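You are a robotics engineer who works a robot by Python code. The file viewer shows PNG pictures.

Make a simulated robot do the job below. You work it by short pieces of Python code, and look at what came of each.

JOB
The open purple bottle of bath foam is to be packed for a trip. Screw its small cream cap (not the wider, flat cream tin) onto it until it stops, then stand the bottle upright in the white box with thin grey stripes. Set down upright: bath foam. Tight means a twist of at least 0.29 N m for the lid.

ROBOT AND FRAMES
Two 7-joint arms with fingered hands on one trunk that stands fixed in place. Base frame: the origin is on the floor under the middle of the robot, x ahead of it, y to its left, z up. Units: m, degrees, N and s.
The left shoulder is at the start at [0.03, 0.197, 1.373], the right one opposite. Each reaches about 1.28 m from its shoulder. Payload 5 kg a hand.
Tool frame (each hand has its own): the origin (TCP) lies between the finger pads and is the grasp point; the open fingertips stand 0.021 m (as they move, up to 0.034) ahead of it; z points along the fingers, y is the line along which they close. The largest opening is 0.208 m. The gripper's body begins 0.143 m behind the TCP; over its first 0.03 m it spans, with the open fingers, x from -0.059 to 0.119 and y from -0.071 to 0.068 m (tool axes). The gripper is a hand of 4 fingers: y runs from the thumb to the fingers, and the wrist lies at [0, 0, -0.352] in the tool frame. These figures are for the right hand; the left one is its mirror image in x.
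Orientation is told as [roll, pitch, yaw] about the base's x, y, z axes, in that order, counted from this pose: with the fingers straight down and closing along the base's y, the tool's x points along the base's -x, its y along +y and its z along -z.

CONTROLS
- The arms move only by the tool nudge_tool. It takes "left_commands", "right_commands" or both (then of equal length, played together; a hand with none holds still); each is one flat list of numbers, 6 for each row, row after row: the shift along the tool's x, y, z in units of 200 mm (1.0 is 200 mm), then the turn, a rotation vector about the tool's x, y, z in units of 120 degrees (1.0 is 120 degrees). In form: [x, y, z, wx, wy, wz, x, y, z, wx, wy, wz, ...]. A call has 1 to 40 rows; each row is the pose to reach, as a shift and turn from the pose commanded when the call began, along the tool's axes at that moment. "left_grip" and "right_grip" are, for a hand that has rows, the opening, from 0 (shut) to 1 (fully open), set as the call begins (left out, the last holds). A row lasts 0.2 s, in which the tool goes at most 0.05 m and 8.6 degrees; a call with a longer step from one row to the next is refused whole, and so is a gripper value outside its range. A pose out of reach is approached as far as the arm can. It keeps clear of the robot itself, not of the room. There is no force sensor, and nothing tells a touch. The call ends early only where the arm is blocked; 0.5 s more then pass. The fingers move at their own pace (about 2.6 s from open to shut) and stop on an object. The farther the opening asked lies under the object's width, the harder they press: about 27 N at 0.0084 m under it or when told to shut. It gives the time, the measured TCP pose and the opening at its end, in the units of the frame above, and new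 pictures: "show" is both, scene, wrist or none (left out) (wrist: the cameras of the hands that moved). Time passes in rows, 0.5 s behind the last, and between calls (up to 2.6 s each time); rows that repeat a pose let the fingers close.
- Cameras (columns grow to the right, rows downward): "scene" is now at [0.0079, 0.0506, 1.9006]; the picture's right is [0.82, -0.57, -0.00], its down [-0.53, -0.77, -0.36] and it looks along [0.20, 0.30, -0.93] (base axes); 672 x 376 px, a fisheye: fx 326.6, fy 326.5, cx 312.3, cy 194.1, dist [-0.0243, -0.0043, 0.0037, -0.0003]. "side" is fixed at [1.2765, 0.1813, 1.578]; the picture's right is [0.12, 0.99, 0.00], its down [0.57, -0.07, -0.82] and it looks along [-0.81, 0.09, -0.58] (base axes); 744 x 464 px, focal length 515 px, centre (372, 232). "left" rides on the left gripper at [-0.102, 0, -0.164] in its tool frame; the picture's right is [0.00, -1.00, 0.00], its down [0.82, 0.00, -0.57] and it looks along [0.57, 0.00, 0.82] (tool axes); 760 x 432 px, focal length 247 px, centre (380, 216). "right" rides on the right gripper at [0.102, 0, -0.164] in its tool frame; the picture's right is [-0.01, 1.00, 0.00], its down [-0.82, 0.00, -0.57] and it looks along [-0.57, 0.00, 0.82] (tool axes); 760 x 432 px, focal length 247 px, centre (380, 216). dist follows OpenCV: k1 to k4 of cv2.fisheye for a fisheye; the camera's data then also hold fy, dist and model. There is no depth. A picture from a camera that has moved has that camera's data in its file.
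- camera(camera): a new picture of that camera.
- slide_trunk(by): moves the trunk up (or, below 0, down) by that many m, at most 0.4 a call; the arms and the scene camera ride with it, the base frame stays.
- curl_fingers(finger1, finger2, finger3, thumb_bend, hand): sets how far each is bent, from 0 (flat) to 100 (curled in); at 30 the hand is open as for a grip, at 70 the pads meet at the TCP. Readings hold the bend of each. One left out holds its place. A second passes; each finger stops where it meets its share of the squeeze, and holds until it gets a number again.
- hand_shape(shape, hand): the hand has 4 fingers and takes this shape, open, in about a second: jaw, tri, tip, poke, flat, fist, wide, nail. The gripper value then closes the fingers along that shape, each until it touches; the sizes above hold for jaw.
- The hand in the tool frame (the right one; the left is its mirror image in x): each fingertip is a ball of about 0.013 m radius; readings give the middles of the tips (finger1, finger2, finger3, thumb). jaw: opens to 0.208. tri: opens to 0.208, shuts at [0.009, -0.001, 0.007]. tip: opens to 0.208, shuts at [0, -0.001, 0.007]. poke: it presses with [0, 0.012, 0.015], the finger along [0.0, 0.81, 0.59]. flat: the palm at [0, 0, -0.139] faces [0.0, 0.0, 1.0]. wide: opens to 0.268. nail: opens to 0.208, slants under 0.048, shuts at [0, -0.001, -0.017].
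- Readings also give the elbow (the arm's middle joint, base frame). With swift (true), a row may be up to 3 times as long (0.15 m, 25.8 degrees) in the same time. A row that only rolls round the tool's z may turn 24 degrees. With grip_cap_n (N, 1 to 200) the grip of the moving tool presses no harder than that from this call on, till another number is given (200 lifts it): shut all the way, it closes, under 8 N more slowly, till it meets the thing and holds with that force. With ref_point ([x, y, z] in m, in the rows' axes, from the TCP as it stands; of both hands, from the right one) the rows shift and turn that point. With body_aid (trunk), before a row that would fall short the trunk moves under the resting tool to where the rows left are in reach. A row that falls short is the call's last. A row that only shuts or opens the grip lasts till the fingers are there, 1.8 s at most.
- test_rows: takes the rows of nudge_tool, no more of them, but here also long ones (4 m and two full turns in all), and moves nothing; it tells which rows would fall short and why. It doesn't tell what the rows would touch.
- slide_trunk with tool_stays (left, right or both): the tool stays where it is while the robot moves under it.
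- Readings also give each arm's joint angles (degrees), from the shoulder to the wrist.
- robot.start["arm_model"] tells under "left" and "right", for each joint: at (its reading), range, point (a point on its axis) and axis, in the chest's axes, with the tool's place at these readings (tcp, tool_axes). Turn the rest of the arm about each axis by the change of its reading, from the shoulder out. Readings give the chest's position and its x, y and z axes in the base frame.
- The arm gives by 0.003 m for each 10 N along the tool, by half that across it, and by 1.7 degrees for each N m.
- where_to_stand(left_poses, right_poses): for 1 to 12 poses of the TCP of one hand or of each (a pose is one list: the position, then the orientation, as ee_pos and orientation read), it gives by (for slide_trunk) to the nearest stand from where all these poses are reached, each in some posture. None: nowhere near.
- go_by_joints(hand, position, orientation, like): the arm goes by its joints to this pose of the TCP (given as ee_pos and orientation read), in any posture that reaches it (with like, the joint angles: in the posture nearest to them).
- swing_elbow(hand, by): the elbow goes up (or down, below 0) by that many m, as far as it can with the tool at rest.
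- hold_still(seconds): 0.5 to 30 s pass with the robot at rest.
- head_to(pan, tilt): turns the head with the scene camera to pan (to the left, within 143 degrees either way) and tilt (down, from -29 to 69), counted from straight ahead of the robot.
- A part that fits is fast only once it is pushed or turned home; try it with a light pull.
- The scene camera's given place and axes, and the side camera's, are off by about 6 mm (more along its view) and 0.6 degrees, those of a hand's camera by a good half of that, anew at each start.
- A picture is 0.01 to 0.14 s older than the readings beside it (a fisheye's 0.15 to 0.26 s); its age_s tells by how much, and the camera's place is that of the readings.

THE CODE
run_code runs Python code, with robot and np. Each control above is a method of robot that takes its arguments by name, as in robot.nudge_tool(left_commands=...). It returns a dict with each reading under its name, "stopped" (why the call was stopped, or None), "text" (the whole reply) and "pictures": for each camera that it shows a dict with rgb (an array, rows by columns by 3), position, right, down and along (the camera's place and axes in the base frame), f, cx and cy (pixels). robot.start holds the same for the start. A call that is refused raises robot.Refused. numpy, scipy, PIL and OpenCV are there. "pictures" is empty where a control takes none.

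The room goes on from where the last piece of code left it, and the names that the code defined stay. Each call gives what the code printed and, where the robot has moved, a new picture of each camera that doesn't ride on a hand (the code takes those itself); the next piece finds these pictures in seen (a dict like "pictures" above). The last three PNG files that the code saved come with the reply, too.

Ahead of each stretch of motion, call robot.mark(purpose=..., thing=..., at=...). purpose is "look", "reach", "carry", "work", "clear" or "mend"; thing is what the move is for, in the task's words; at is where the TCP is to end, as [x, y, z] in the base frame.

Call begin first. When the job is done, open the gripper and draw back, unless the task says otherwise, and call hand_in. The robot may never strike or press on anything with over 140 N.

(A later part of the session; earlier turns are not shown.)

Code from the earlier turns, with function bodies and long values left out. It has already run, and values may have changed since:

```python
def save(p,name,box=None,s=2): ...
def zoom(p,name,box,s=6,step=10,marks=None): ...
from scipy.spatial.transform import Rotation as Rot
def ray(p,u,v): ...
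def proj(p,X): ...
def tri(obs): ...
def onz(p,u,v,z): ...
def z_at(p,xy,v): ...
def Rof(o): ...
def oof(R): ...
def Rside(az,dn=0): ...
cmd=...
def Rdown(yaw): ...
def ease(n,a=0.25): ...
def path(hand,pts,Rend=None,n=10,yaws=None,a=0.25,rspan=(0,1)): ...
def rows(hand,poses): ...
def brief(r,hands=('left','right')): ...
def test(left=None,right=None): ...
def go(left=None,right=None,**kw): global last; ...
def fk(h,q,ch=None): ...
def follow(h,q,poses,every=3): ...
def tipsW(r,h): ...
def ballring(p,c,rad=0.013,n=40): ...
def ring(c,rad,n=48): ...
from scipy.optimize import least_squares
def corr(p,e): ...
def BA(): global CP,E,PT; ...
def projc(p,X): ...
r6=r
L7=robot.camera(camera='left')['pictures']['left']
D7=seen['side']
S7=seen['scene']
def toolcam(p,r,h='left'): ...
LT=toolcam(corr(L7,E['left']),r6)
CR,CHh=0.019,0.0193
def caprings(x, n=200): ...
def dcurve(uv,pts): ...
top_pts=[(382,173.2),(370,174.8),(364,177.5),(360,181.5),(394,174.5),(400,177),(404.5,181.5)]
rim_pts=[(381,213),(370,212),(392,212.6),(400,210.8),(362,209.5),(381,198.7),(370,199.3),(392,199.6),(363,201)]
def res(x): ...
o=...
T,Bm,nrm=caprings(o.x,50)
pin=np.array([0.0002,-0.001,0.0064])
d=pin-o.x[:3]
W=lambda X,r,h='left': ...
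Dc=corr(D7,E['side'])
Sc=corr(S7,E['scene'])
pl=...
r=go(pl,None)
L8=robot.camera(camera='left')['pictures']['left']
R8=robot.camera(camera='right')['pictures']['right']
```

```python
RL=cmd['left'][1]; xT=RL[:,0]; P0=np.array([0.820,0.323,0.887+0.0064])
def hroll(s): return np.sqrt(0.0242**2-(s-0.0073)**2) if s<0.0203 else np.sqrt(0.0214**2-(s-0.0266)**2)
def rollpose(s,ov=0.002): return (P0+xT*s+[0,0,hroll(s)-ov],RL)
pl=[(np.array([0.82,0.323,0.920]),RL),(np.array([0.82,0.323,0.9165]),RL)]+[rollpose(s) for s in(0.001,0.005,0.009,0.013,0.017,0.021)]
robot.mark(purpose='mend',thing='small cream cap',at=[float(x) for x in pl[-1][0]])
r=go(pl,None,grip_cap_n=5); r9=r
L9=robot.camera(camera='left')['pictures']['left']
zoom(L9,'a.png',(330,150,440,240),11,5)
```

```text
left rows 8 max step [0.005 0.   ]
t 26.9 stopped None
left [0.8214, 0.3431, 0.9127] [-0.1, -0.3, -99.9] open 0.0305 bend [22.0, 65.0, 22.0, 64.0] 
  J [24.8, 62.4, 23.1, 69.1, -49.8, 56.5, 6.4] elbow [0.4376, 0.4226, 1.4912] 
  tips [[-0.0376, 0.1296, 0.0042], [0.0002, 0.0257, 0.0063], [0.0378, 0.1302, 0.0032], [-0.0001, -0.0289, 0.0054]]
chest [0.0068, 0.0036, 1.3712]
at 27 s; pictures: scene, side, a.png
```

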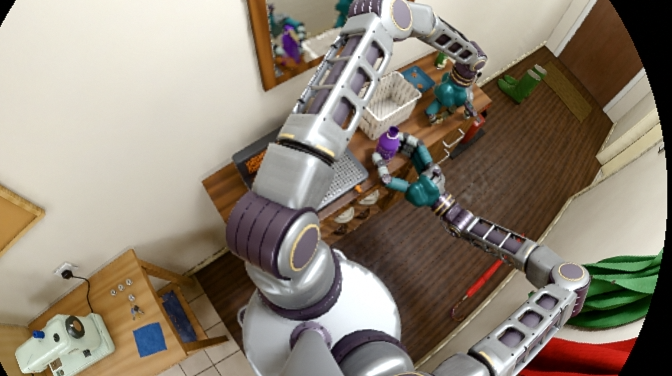

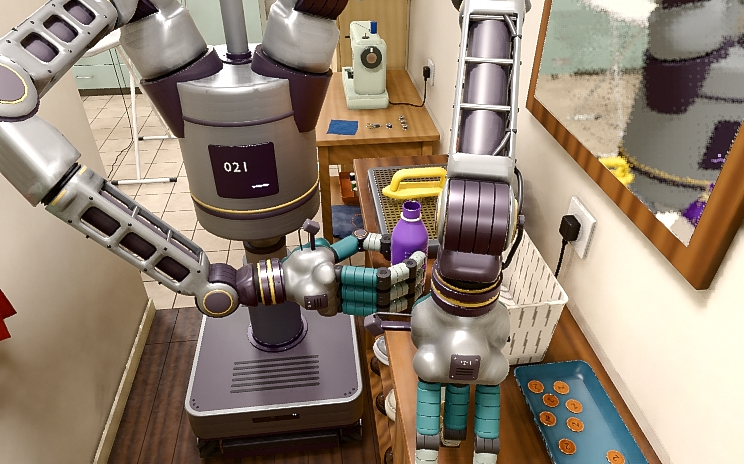

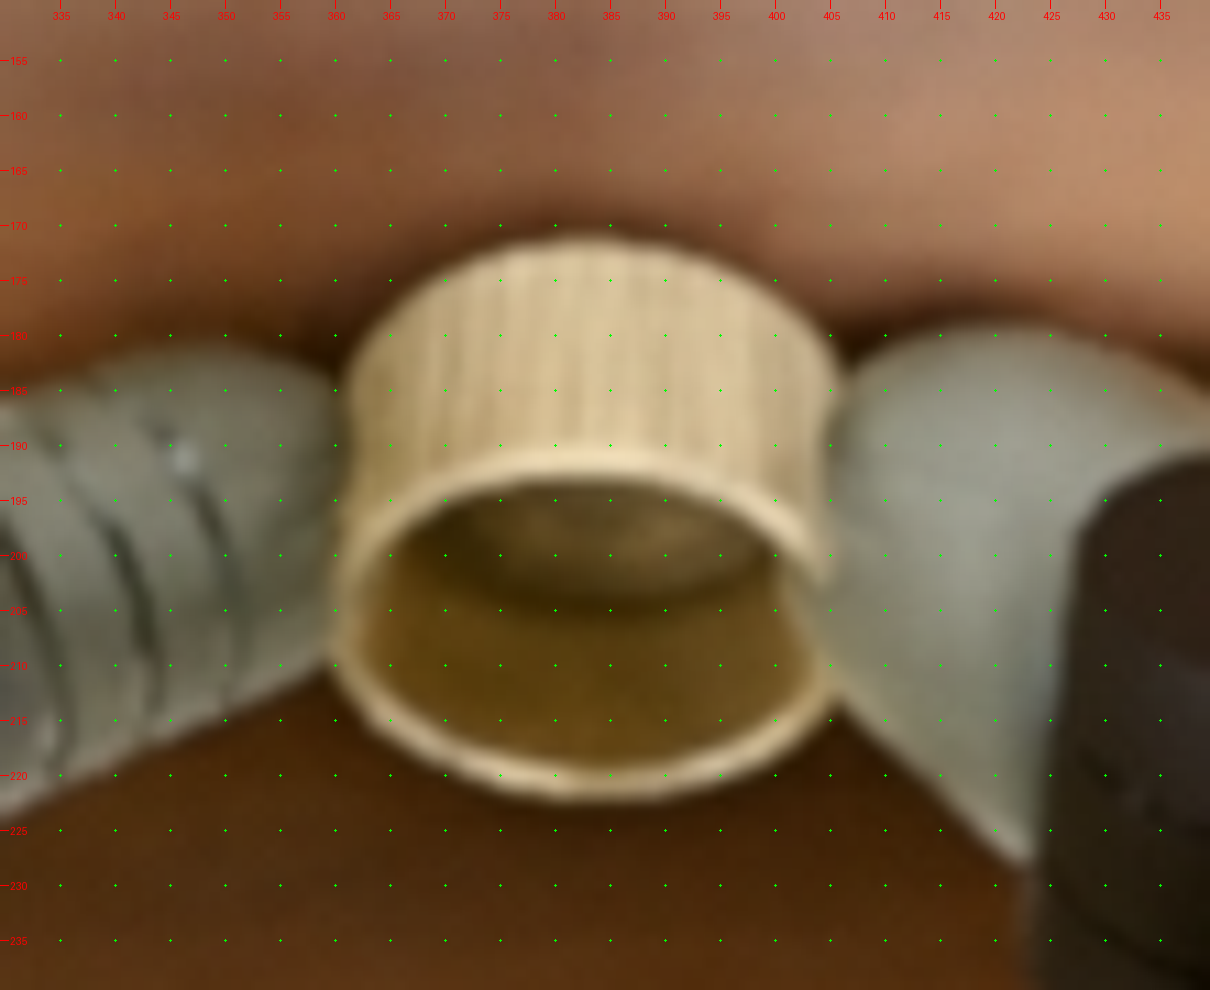

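```python
def fitcap(top_pts,rim_pts,th0,pic,name='a.png',r=None,box=(330,150,440,240)):
    def res(x):
        T,Bm,_=caprings(x); o=[(x[1]-0.0)/0.003]
        if top_pts: o=np.r_[o,dcurve(projc(LT,T),top_pts)]
        if rim_pts: o=np.r_[o,dcurve(projc(LT,Bm),rim_pts)]
        return o
    o=least_squares(res,[0,0,0.008,th0,0],x_scale=[.001,.001,.001,1,1]); print(o.x,o.cost)
    T,Bm,nrm=caprings(o.x,50); tp=np.array((r or last)['left_fingertips']); 
    for nm,pin in(('finger',tp[1]),('thumb',tp[3])):
        d=pin-o.x[:3]; ax=d@nrm; print(nm,'from top',round(ax+CHh/2,4),'lateral',round(d@np.cross([0,1,0],nrm),4),'radial',round(np.linalg.norm(d-ax*nrm),4))
    print('lowest z',max(T[:,2].max(),Bm[:,2].max()))
    zoom(pic,name,box,11,5,np.vstack([projc(LT,T),projc(LT,Bm),ballring(LT,tp[1])-.5,ballring(LT,tp[3])-.5])); return o.x
x9=fitcap([(383,171),(372,173.3),(365,177.5),(361,183),(394,173),(401,177.5),(405.5,183.5)],[(384,222.5),(372,220.5),(363,215),(359.7,209),(396,220.7),(404,215.5),(383,190.2),(372,191.7),(394,192),(401,196),(364,196.5)],163,L9)
print(r9['left_ee_pos'][2]-max(caprings(x9)[0][:,2]))
```

```text
[ -0.0011   0.       0.0046 162.2874   1.1937] 1.4789552663333316
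finger from top 0.009 lateral -0.0018 radial 0.0258
thumb from top 0.0086 lateral -0.0012 radial 0.0289
lowest z 0.019570739718312954
0.8931186680360435
at 27 s; pictures: a.png
```

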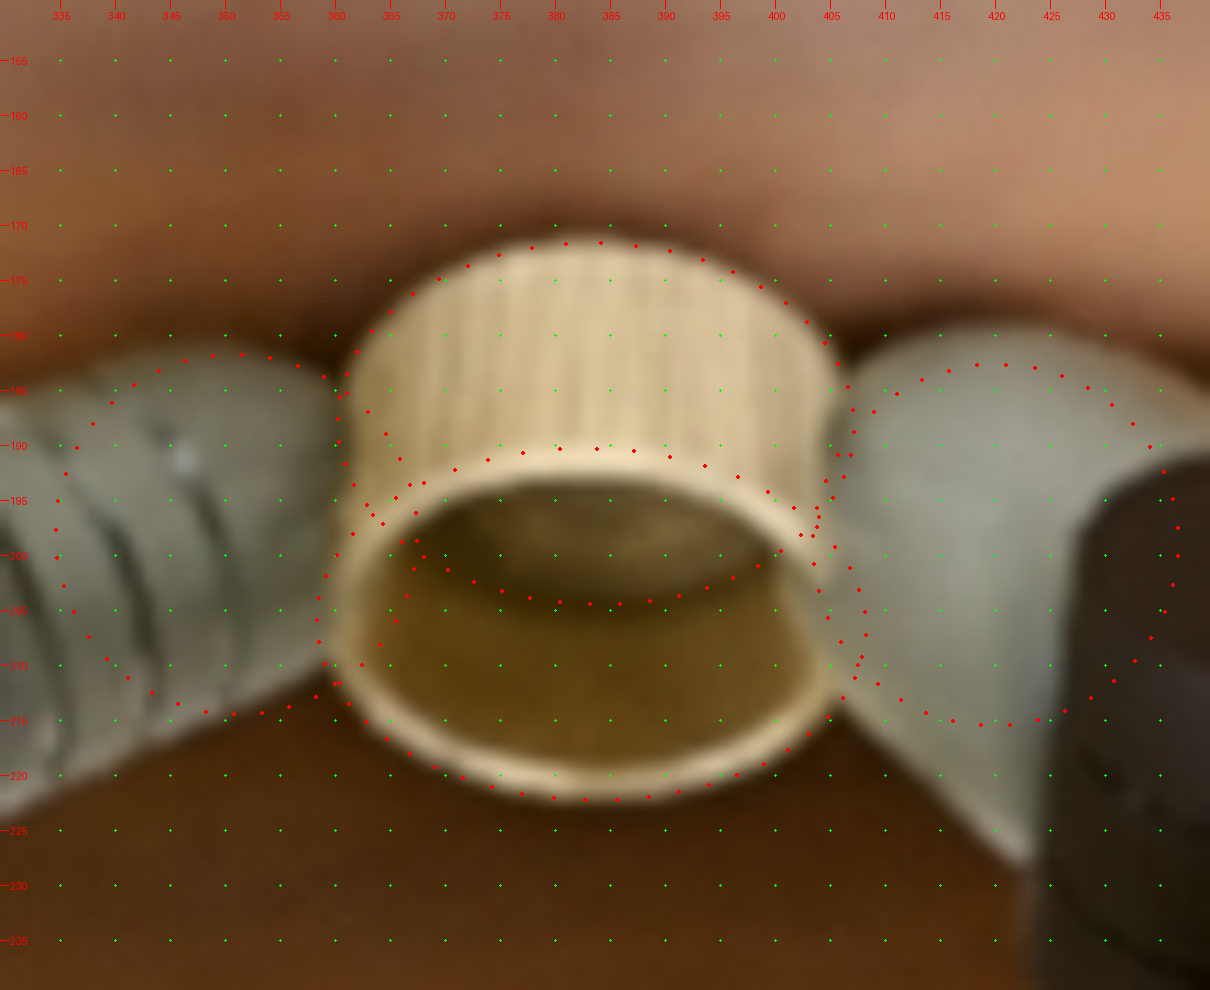

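```python
R9=robot.camera(camera='right')['pictures']['right']; D9=seen['side']; S9=seen['scene']
T,Bm,_=caprings(x9,40); TL9=tipsW(r9,'left')
def ov(p,cam,r,x):
    pc=corr(p,E[cam]); T,Bm,_=caprings(x,40); return np.vstack([projc(pc,W(T,r)),projc(pc,W(Bm,r))]+[ballring(pc,t)-.5 for t in tipsW(r,'left')])
zoom(R9,'a.png',(640,200,760,330),8,10,ov(R9,'right',r9,x9))
zoom(D9,'b.png',(410,390,500,464),12,5,ov(D9,'side',r9,x9))
zoom(S9,'c.png',(410,90,480,145),14,5,ov(S9,'scene',r9,x9))
```

```text
at 27 s; pictures: a.png, b.png, c.png
```

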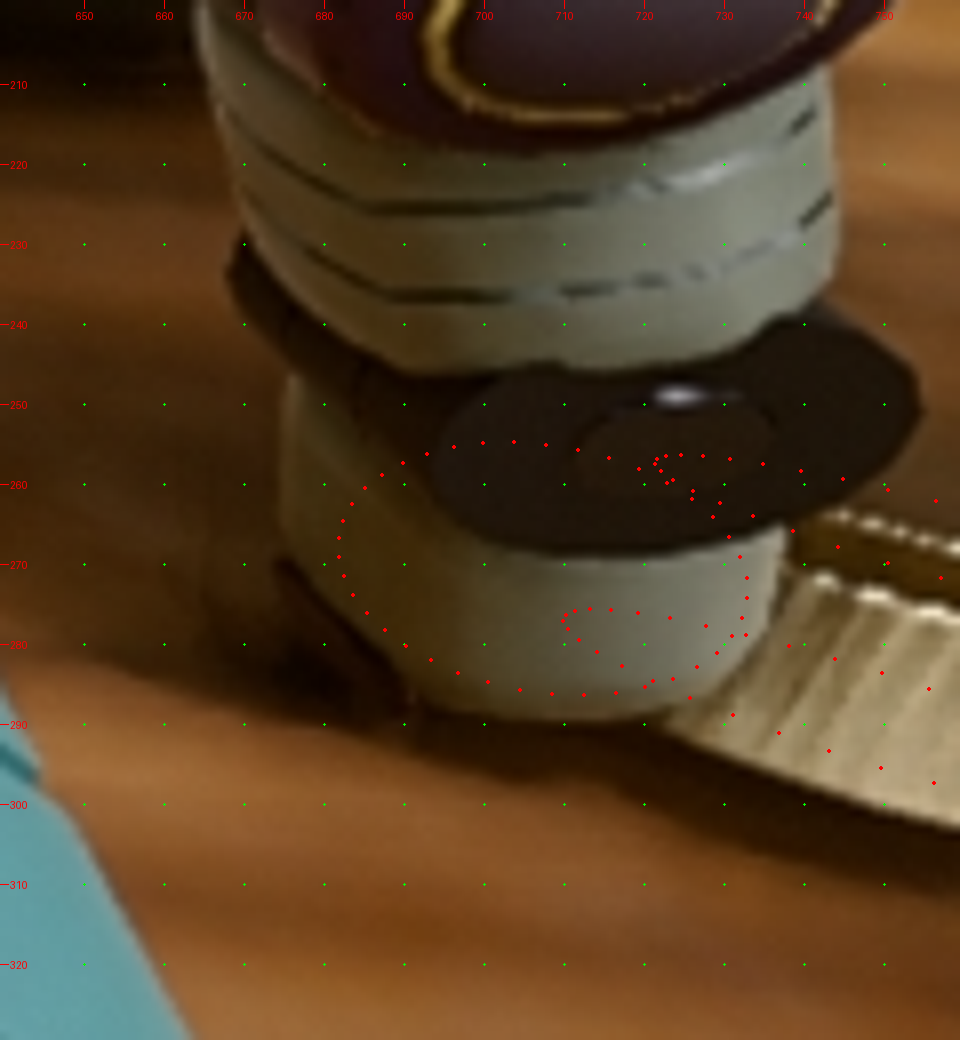

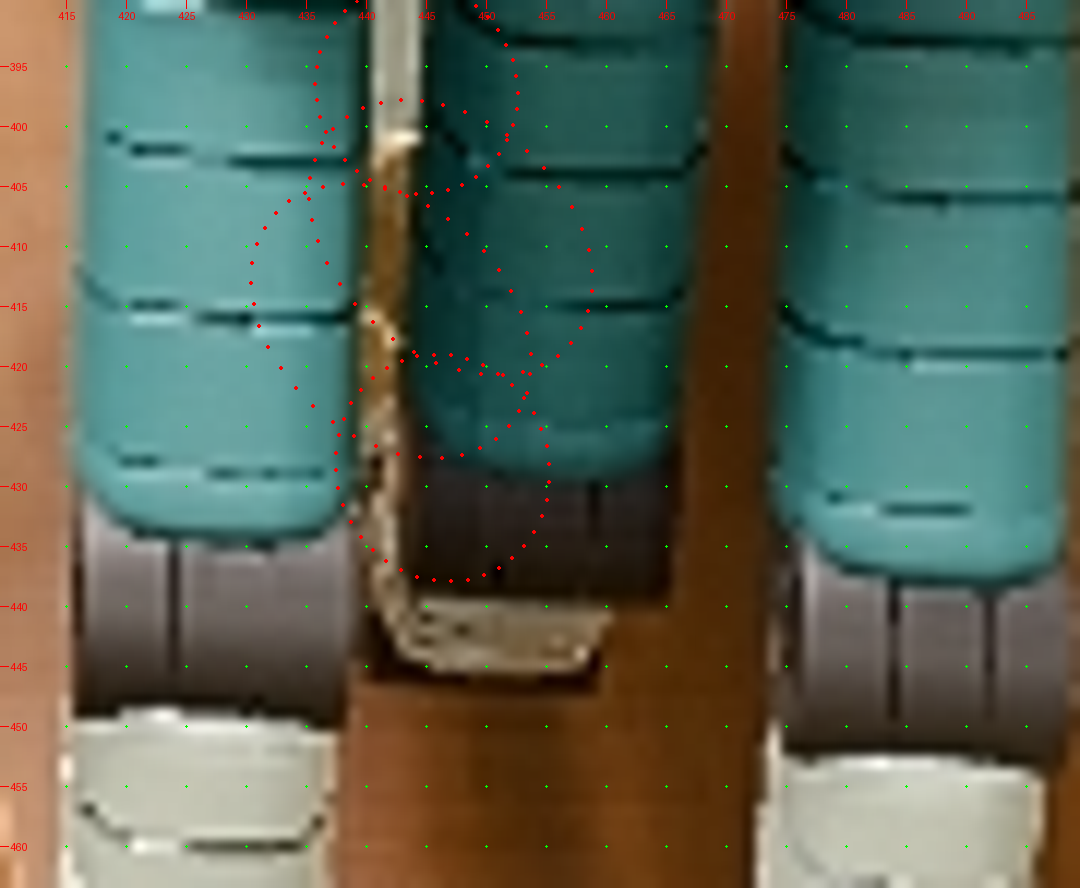

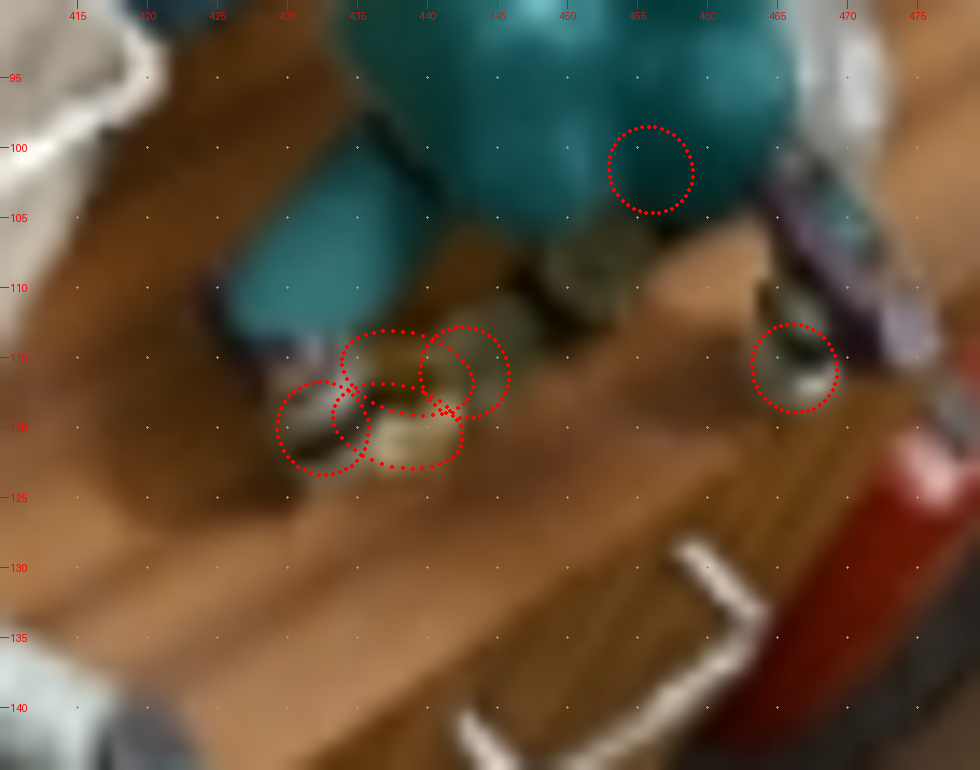

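```python
Ry=lambda p: Rot.from_euler('y',p,degrees=True).as_matrix()
PIN=np.array([0,0,0.006])
def ppose(xy,h,p,R=None):
    R=(RL if R is None else R)@Ry(p); return (np.r_[xy[:2],0.887+h]-R@PIN,R)
xy0=cmd['left'][0][:2].copy(); xyA=np.array([0.817,0.312])
pl=[ppose(xy0+(xyA-xy0)*s,0.0195+0.012*min(1,2.5*s),-39*s) for s in ease(8)]
q=follow('left',r9['left_joint angles'],pl,2)
test(pl)
robot.mark(purpose='mend',thing='small cream cap',at=[float(x) for x in pl[-1][0]])
r=robot.curl_fingers(finger1=0,finger3=0,hand='left'); brief(r,['left']); r10=r
L10=robot.camera(camera='left')['pictures']['left']
zoom(L10,'a.png',(330,150,440,240),11,5)
```

```text
0 [ 25.  64.  24.  67. -49.  58.   4.] elbow [0.442 0.422 1.478] wrist [0.825 0.352 1.266]
2 [ 31.  67.  31.  60. -41.  63.  -6.] elbow [0.432 0.451 1.446] wrist [0.835 0.413 1.265]
4 [ 35.  73.  37.  49. -33.  72. -16.] elbow [0.43  0.464 1.392] wrist [0.847 0.477 1.24 ]
6 [ 35.  80.  41.  35. -28.  84. -24.] elbow [0.438 0.449 1.333] wrist [0.855 0.527 1.203]
7 [ 35.  82.  42.  32. -27.  86. -25.] elbow [0.441 0.443 1.323] wrist [0.856 0.534 1.197]
left rows 8 max step [0.007 6.5  ]
every row is in reach
left fingertips at the last pose, as now bent (base frame): [[0.939, 0.263, 0.944], [0.842, 0.307, 0.918], [0.95, 0.32, 0.897], [0.788, 0.318, 0.919]]
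t 27.8 stopped None
left [0.8213, 0.3433, 0.9127] [-0.1, -0.2, -99.9] open 0.1582 bend [16.0, 65.0, 16.0, 64.0] 
  J [24.8, 62.4, 23.1, 69.2, -49.8, 56.5, 6.4] elbow [0.4382, 0.4176, 1.4898] 
  tips [[-0.0363, 0.14, -0.0029], [0.0005, 0.0265, 0.0079], [0.0367, 0.1402, -0.0028], [-0.0001, -0.0289, 0.0054]]
chest [0.0069, 0.0036, 1.3712]
at 28 s; pictures: scene, side, a.png
```

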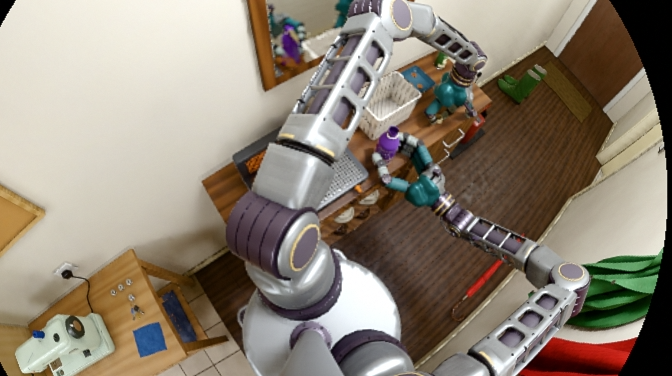

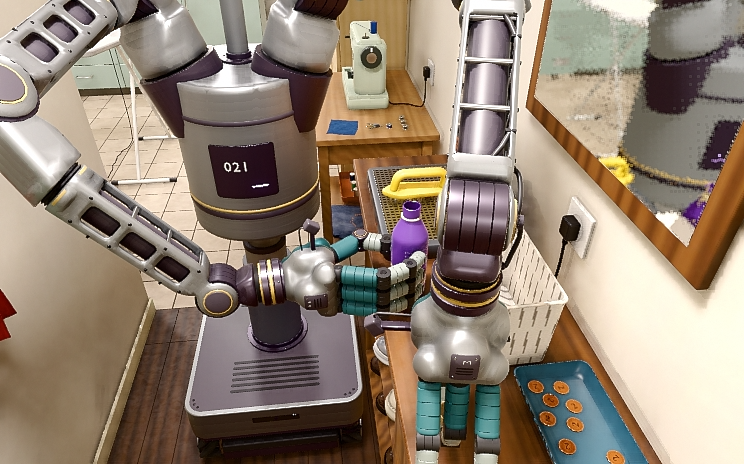

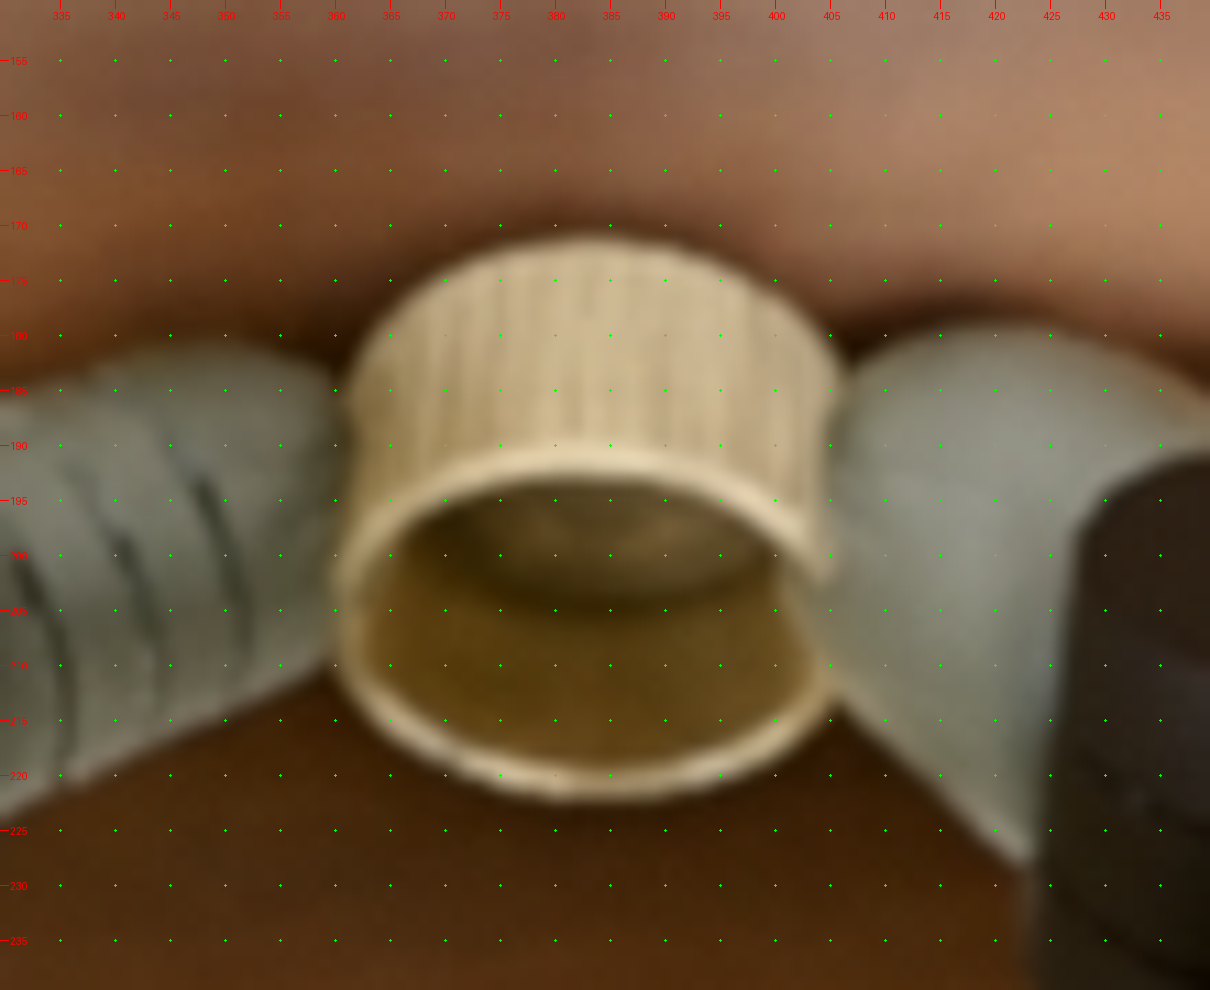

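```python
r=go(pl,None); r11=r
L11=robot.camera(camera='left')['pictures']['left']; R11=robot.camera(camera='right')['pictures']['right']
zoom(L11,'a.png',(330,150,440,240),11,5); zoom(R11,'b.png',(600,150,760,350),6,10)
print(tipsW(r,'left'))
```

```text
left rows 8 max step [0.007 6.5  ]
t 29.8 stopped None
left [0.8176, 0.3155, 0.9232] [0.0, -39.0, -100.2] open 0.1598 bend [15.0, 65.0, 15.0, 64.0] 
  J [35.7, 79.7, 41.4, 35.7, -26.1, 83.9, -24.4] elbow [0.4357, 0.4533, 1.3341] 
  tips [[-0.0372, 0.1407, -0.0031], [0.0005, 0.0265, 0.0079], [0.0363, 0.1419, -0.0029], [-0.0003, -0.0302, 0.0049]]
chest [0.0064, 0.0034, 1.3693]
[[0.9513 0.2641 0.949 ]
 [0.8429 0.3063 0.9167]
 [0.9626 0.3199 0.9026]
 [0.7873 0.3176 0.9196]]
at 30 s; pictures: scene, side, a.png, b.png
```

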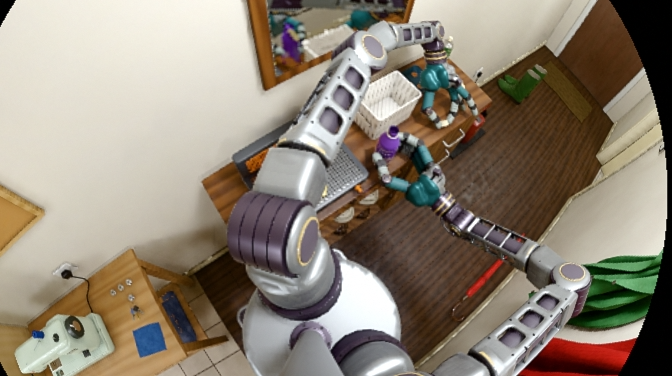

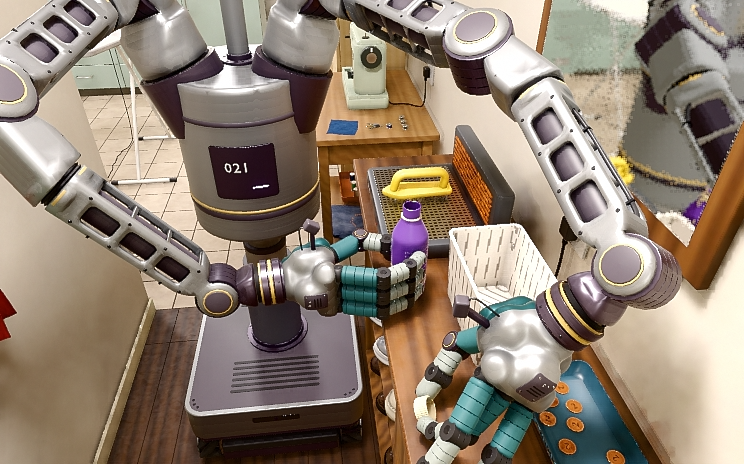

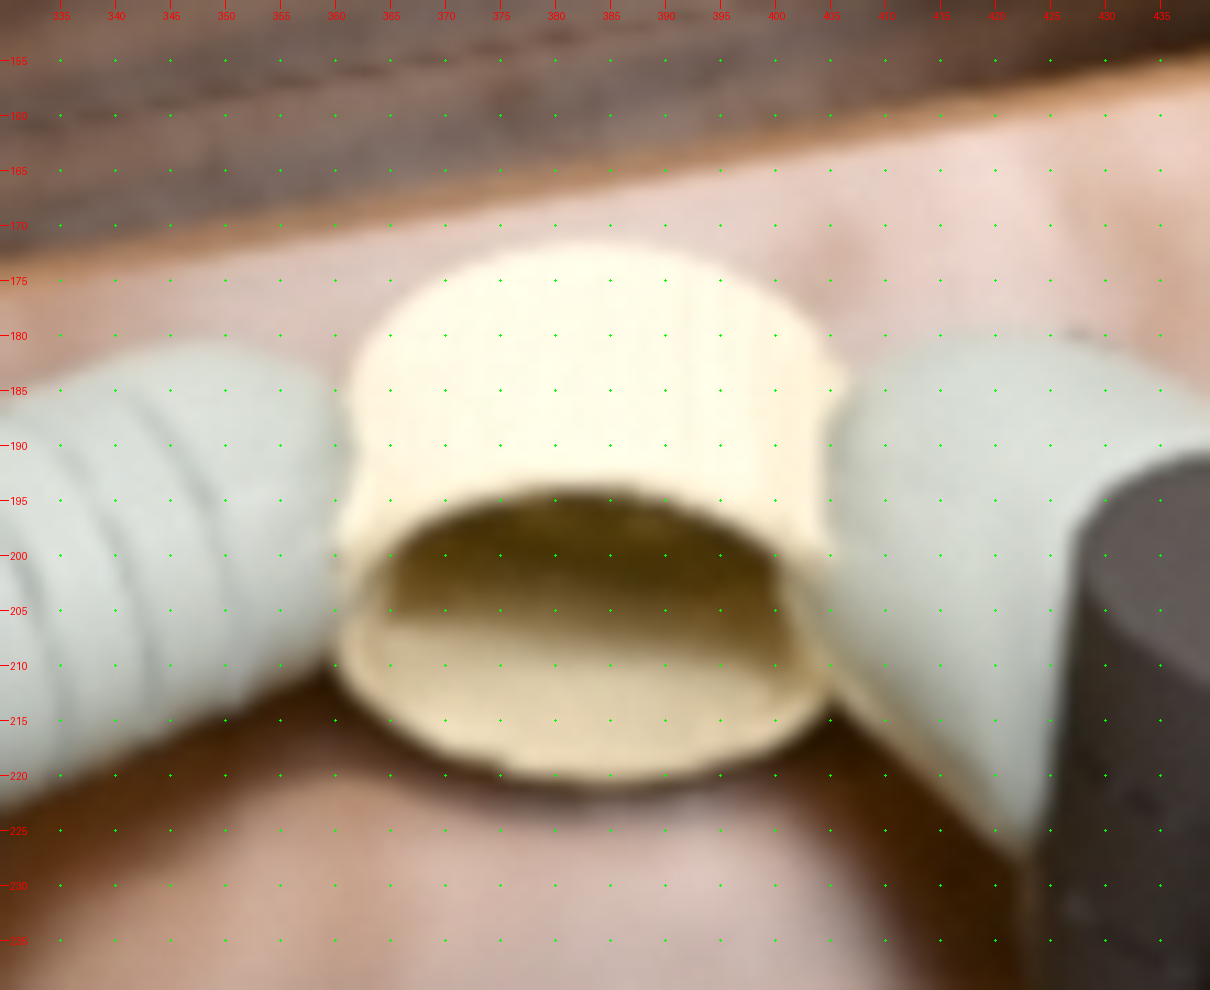

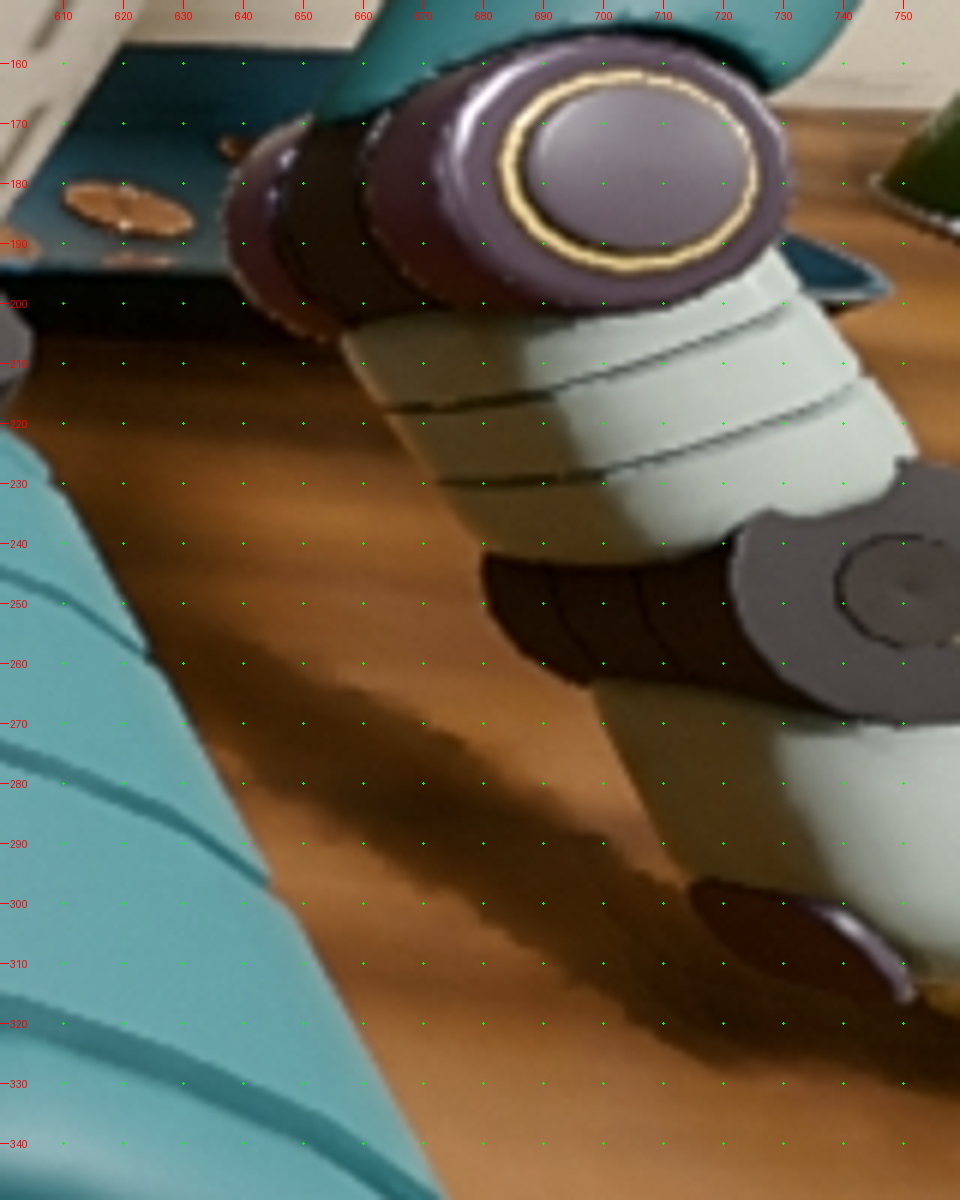

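```python
D11=seen['side']
x11=fitcap([(383,171),(372,173.3),(365,177.5),(361,183),(394,173.3),(401,177.5),(405.5,183.5)],[(384,221.7),(372,219.7),(363,214.5),(359.7,209),(396,220),(404,215),(383,191),(372,192.5),(394,193)],161,L11,r=r11)
xa=x11.copy(); xa[:3]+=0.006*np.array([0.51,0,0.86])
Dc=corr(D11,E['side'])
def ovc(pc,r,x):
    T,Bm,_=caprings(x,40); return np.vstack([projc(pc,W(T,r)),projc(pc,W(Bm,r))])
zoom(D11,'b.png',(400,380,460,450),14,5,ovc(Dc,r11,x11))
zoom(D11,'c.png',(400,380,460,450),14,5,np.vstack([ovc(Dc,r11,xa)]+[ballring(Dc,t)-.5 for t in tipsW(r11,'left')]))
```

```text
[ -0.0009   0.0001   0.0055 160.4525   1.6879] 1.0354535022396056
finger from top 0.0086 lateral -0.0021 radial 0.0266
thumb from top 0.0095 lateral -0.0004 radial 0.0303
lowest z 0.020948610243975884
at 30 s; pictures: a.png, b.png, c.png
```

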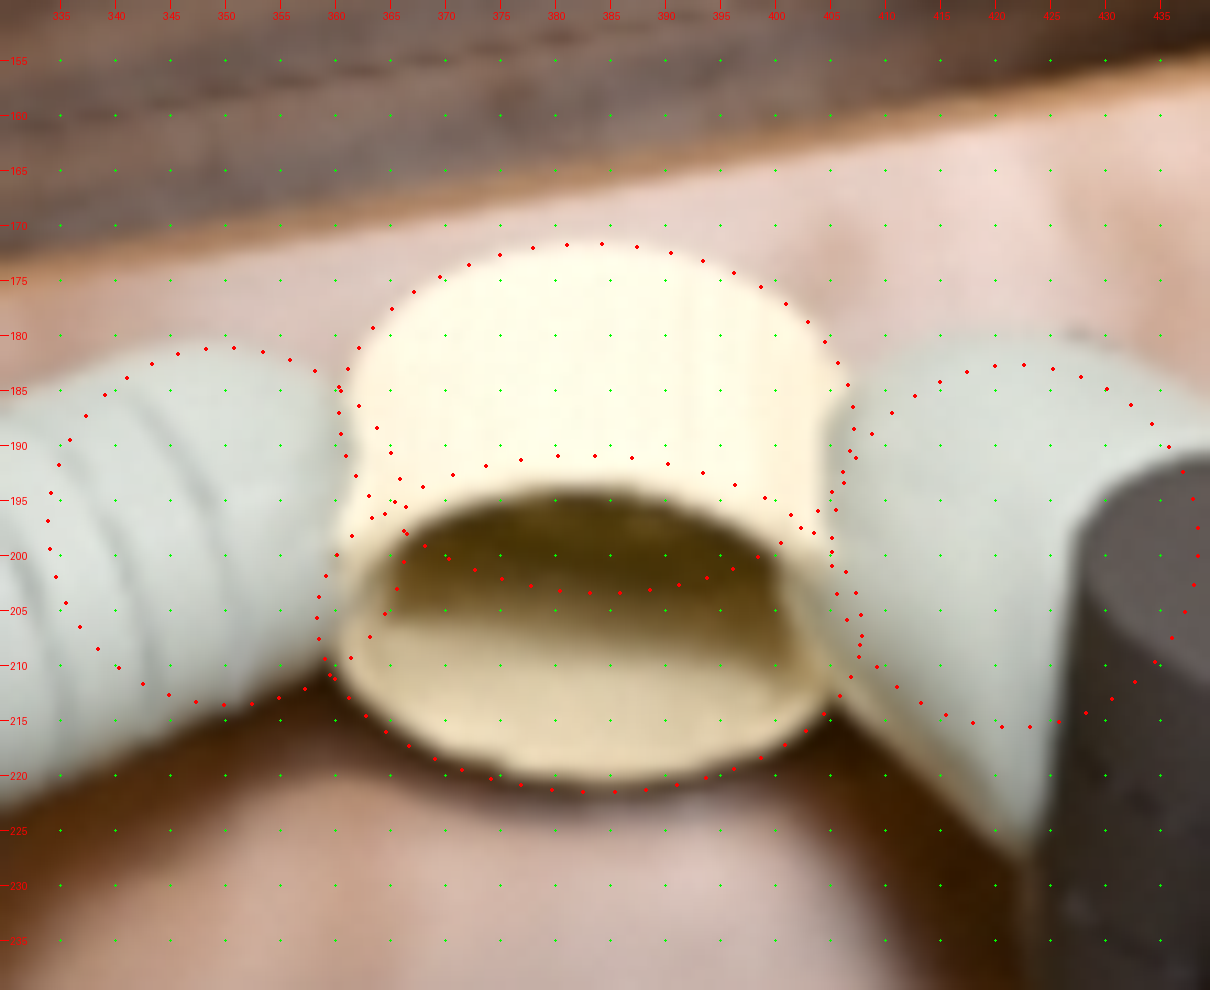

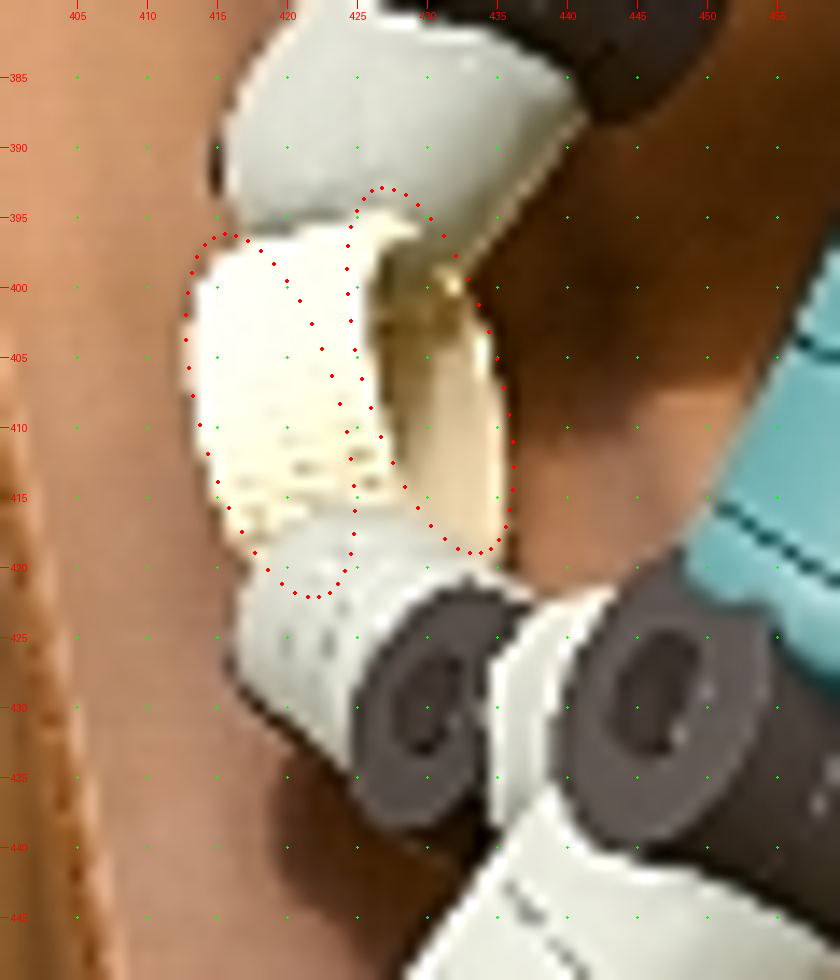

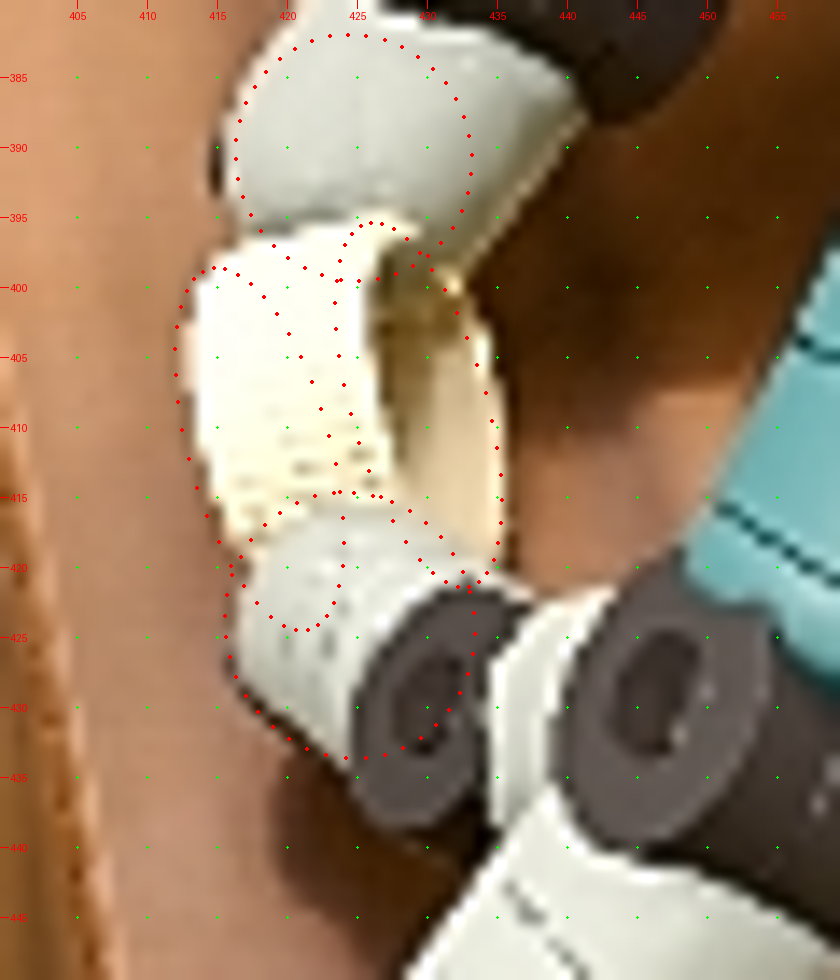

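```python
Rx=lambda p: Rot.from_euler('x',p,degrees=True).as_matrix()
seq=[(-0.001,0.029,-2),(-0.002,0.026,-4),(0.001,0.0235,-5),(0.005,0.0215,-5),(0.009,0.0200,-5),(0.013,0.0185,-5)]
pl=[ppose(xyA+s*xT[:2]+[0.003,0],h,-39,RL@Rx(ro)) for s,h,ro in seq]
print(pl[-1][0]+pl[-1][1]@np.array(r11['left_fingertips'][2]), pl[-1][0]+pl[-1][1]@np.array([0,0,-0.352]))
r=go(pl,None); r12=r
L12=robot.camera(camera='left')['pictures']['left']; D12=robot.camera(camera='side')['pictures']['side']
zoom(L12,'a.png',(330,150,440,240),11,5); zoom(D12,'b.png',(400,380,470,450),14,5)
print(tipsW(r,'left'))
```

```text
[0.9687 0.3333 0.902 ] [0.8375 0.5509 1.1827]
left rows 6 max step [0.004 2.   ]
t 31.4 stopped None
left [0.8214, 0.3272, 0.9147] [6.0, -39.4, -103.7] open 0.1665 bend [11.0, 65.0, 10.0, 64.0] 
  J [38.8, 79.0, 42.6, 39.2, -25.4, 79.3, -27.9] elbow [0.4179, 0.4752, 1.3299] 
  tips [[-0.0367, 0.1476, -0.0092], [0.0005, 0.0265, 0.0079], [0.0374, 0.1489, -0.0088], [0.0005, -0.0288, 0.0052]]
chest [0.0059, 0.0024, 1.3688]
[[0.9601 0.2803 0.957 ]
 [0.8471 0.318  0.9105]
 [0.9749 0.3354 0.9098]
 [0.793  0.3292 0.9081]]
at 31 s; pictures: scene, side, a.png, b.png
```

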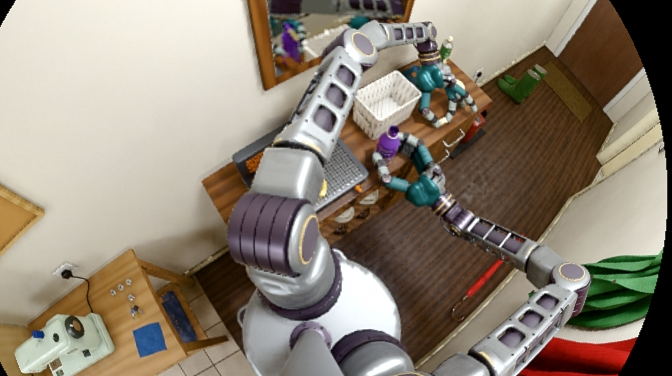

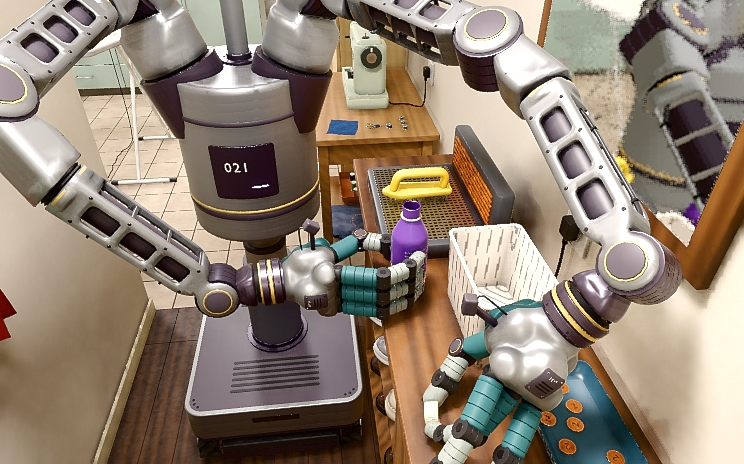

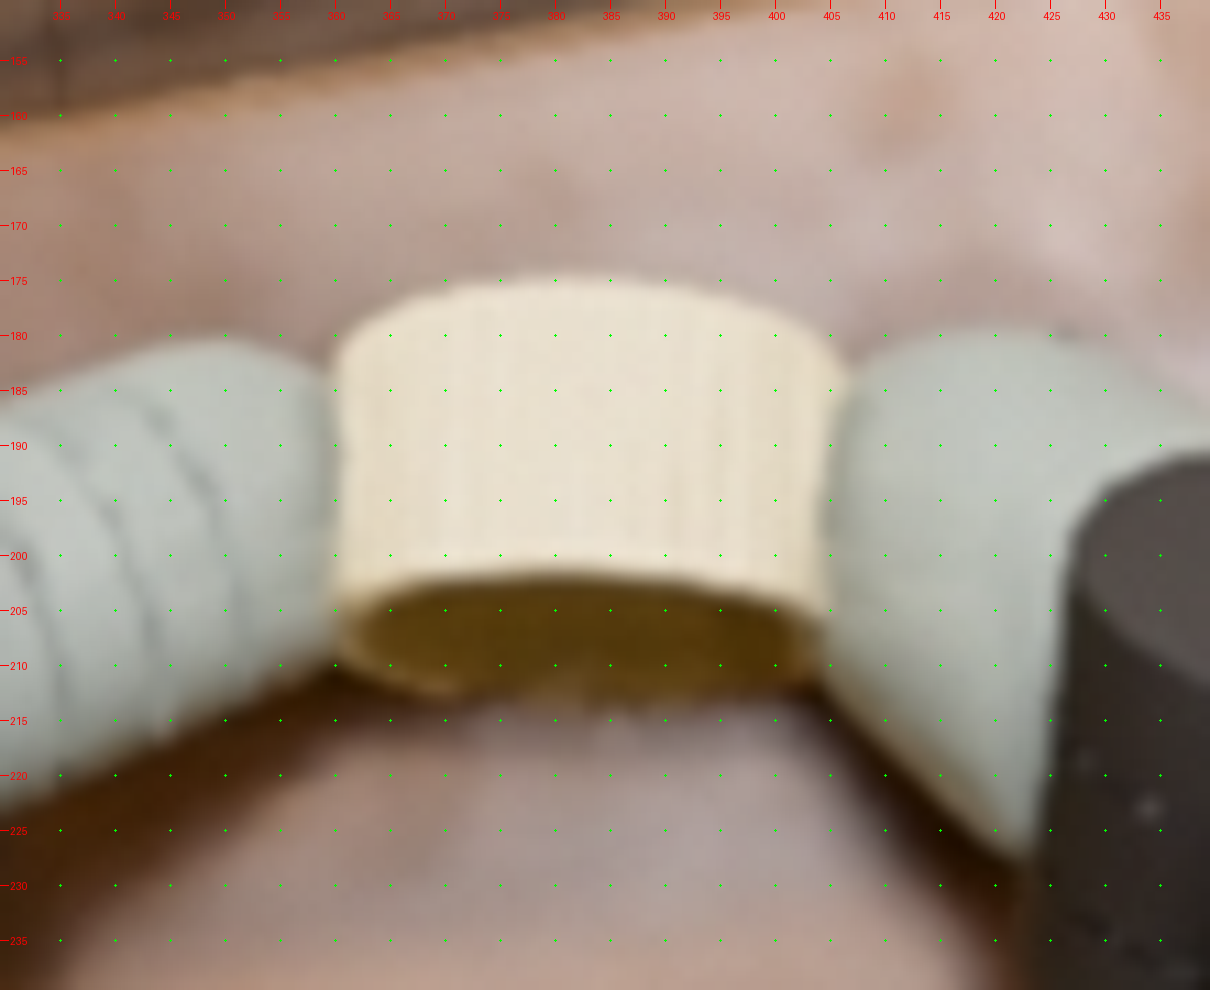

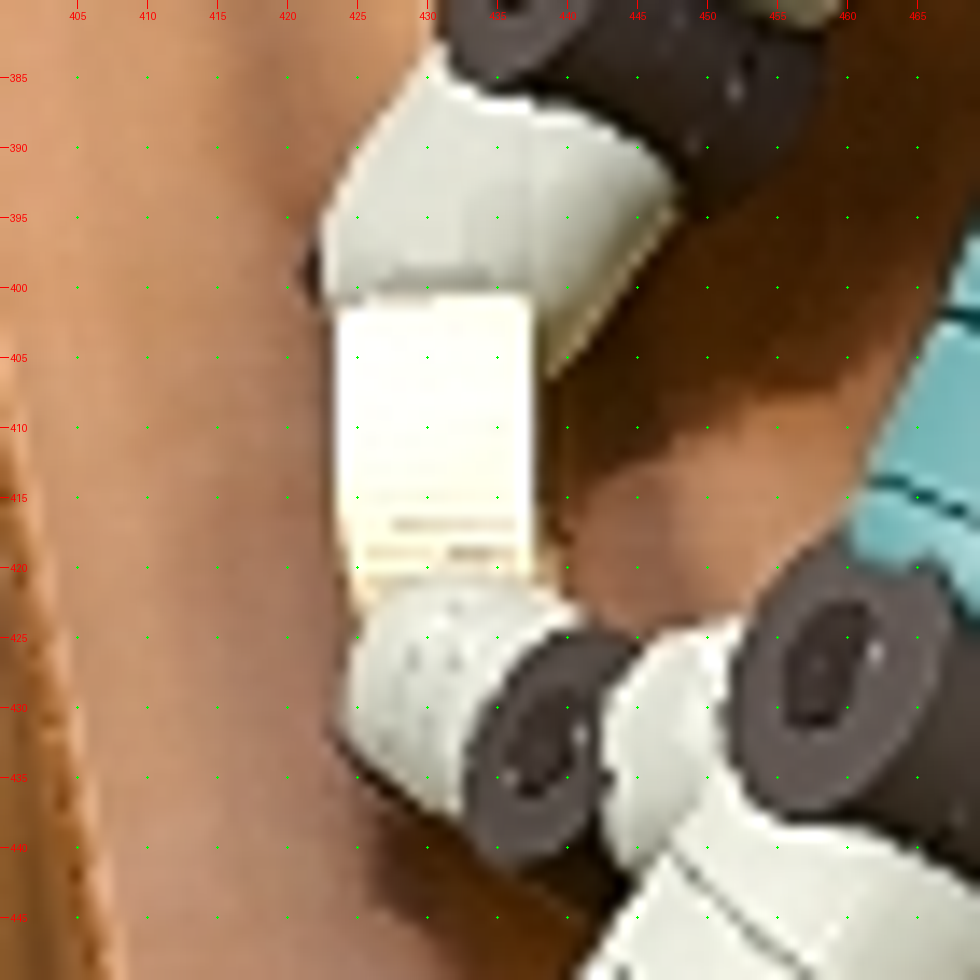

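```python
pl=[ppose(xyA+(0.013+0.03*s)*xT[:2]+[0.003,0],0.0185-0.0012*min(1,3*s),-39+81*s,RL@Rx(-5)) for s in ease(13,0.2)]
r=test(pl)
if 'every row is in reach' in r['text']:
    robot.mark(purpose='mend',thing='small cream cap',at=[float(x) for x in pl[-1][0]])
    r=go(pl,None); r13=r
    L13=robot.camera(camera='left')['pictures']['left']; D13=robot.camera(camera='side')['pictures']['side']
    zoom(L13,'a.png',(330,150,440,240),11,5); zoom(D13,'b.png',(410,380,490,460),13,5)
    print(tipsW(r,'left'))
```

```text
left rows 13 max step [0.002 7.788]
every row is in reach
left fingertips at the last pose, as now bent (base frame): [[0.967, 0.292, 0.904], [0.853, 0.351, 0.905], [0.973, 0.347, 0.953], [0.798, 0.359, 0.902]]
left rows 13 max step [0.002 7.788]
t 34.5 stopped None
left [0.8267, 0.3474, 0.9133] [6.0, 41.8, -95.7] open 0.1835 bend [0.0, 66.0, 0.0, 63.0] 
  J [-3.9, 67.9, -5.3, 80.0, -78.5, 57.4, 53.7] elbow [0.4884, 0.2181, 1.5149] 
  tips [[-0.0365, 0.1639, -0.0199], [-0.0002, 0.0237, 0.0087], [0.038, 0.1637, -0.02], [-0.0008, -0.0294, 0.0043]]
chest [0.0067, 0.0, 1.3716]
[[0.9817 0.2799 0.9165]
 [0.8515 0.3489 0.9086]
 [0.987  0.3351 0.9662]
 [0.7985 0.3545 0.9073]]
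at 34 s; pictures: scene, side, a.png, b.png
```

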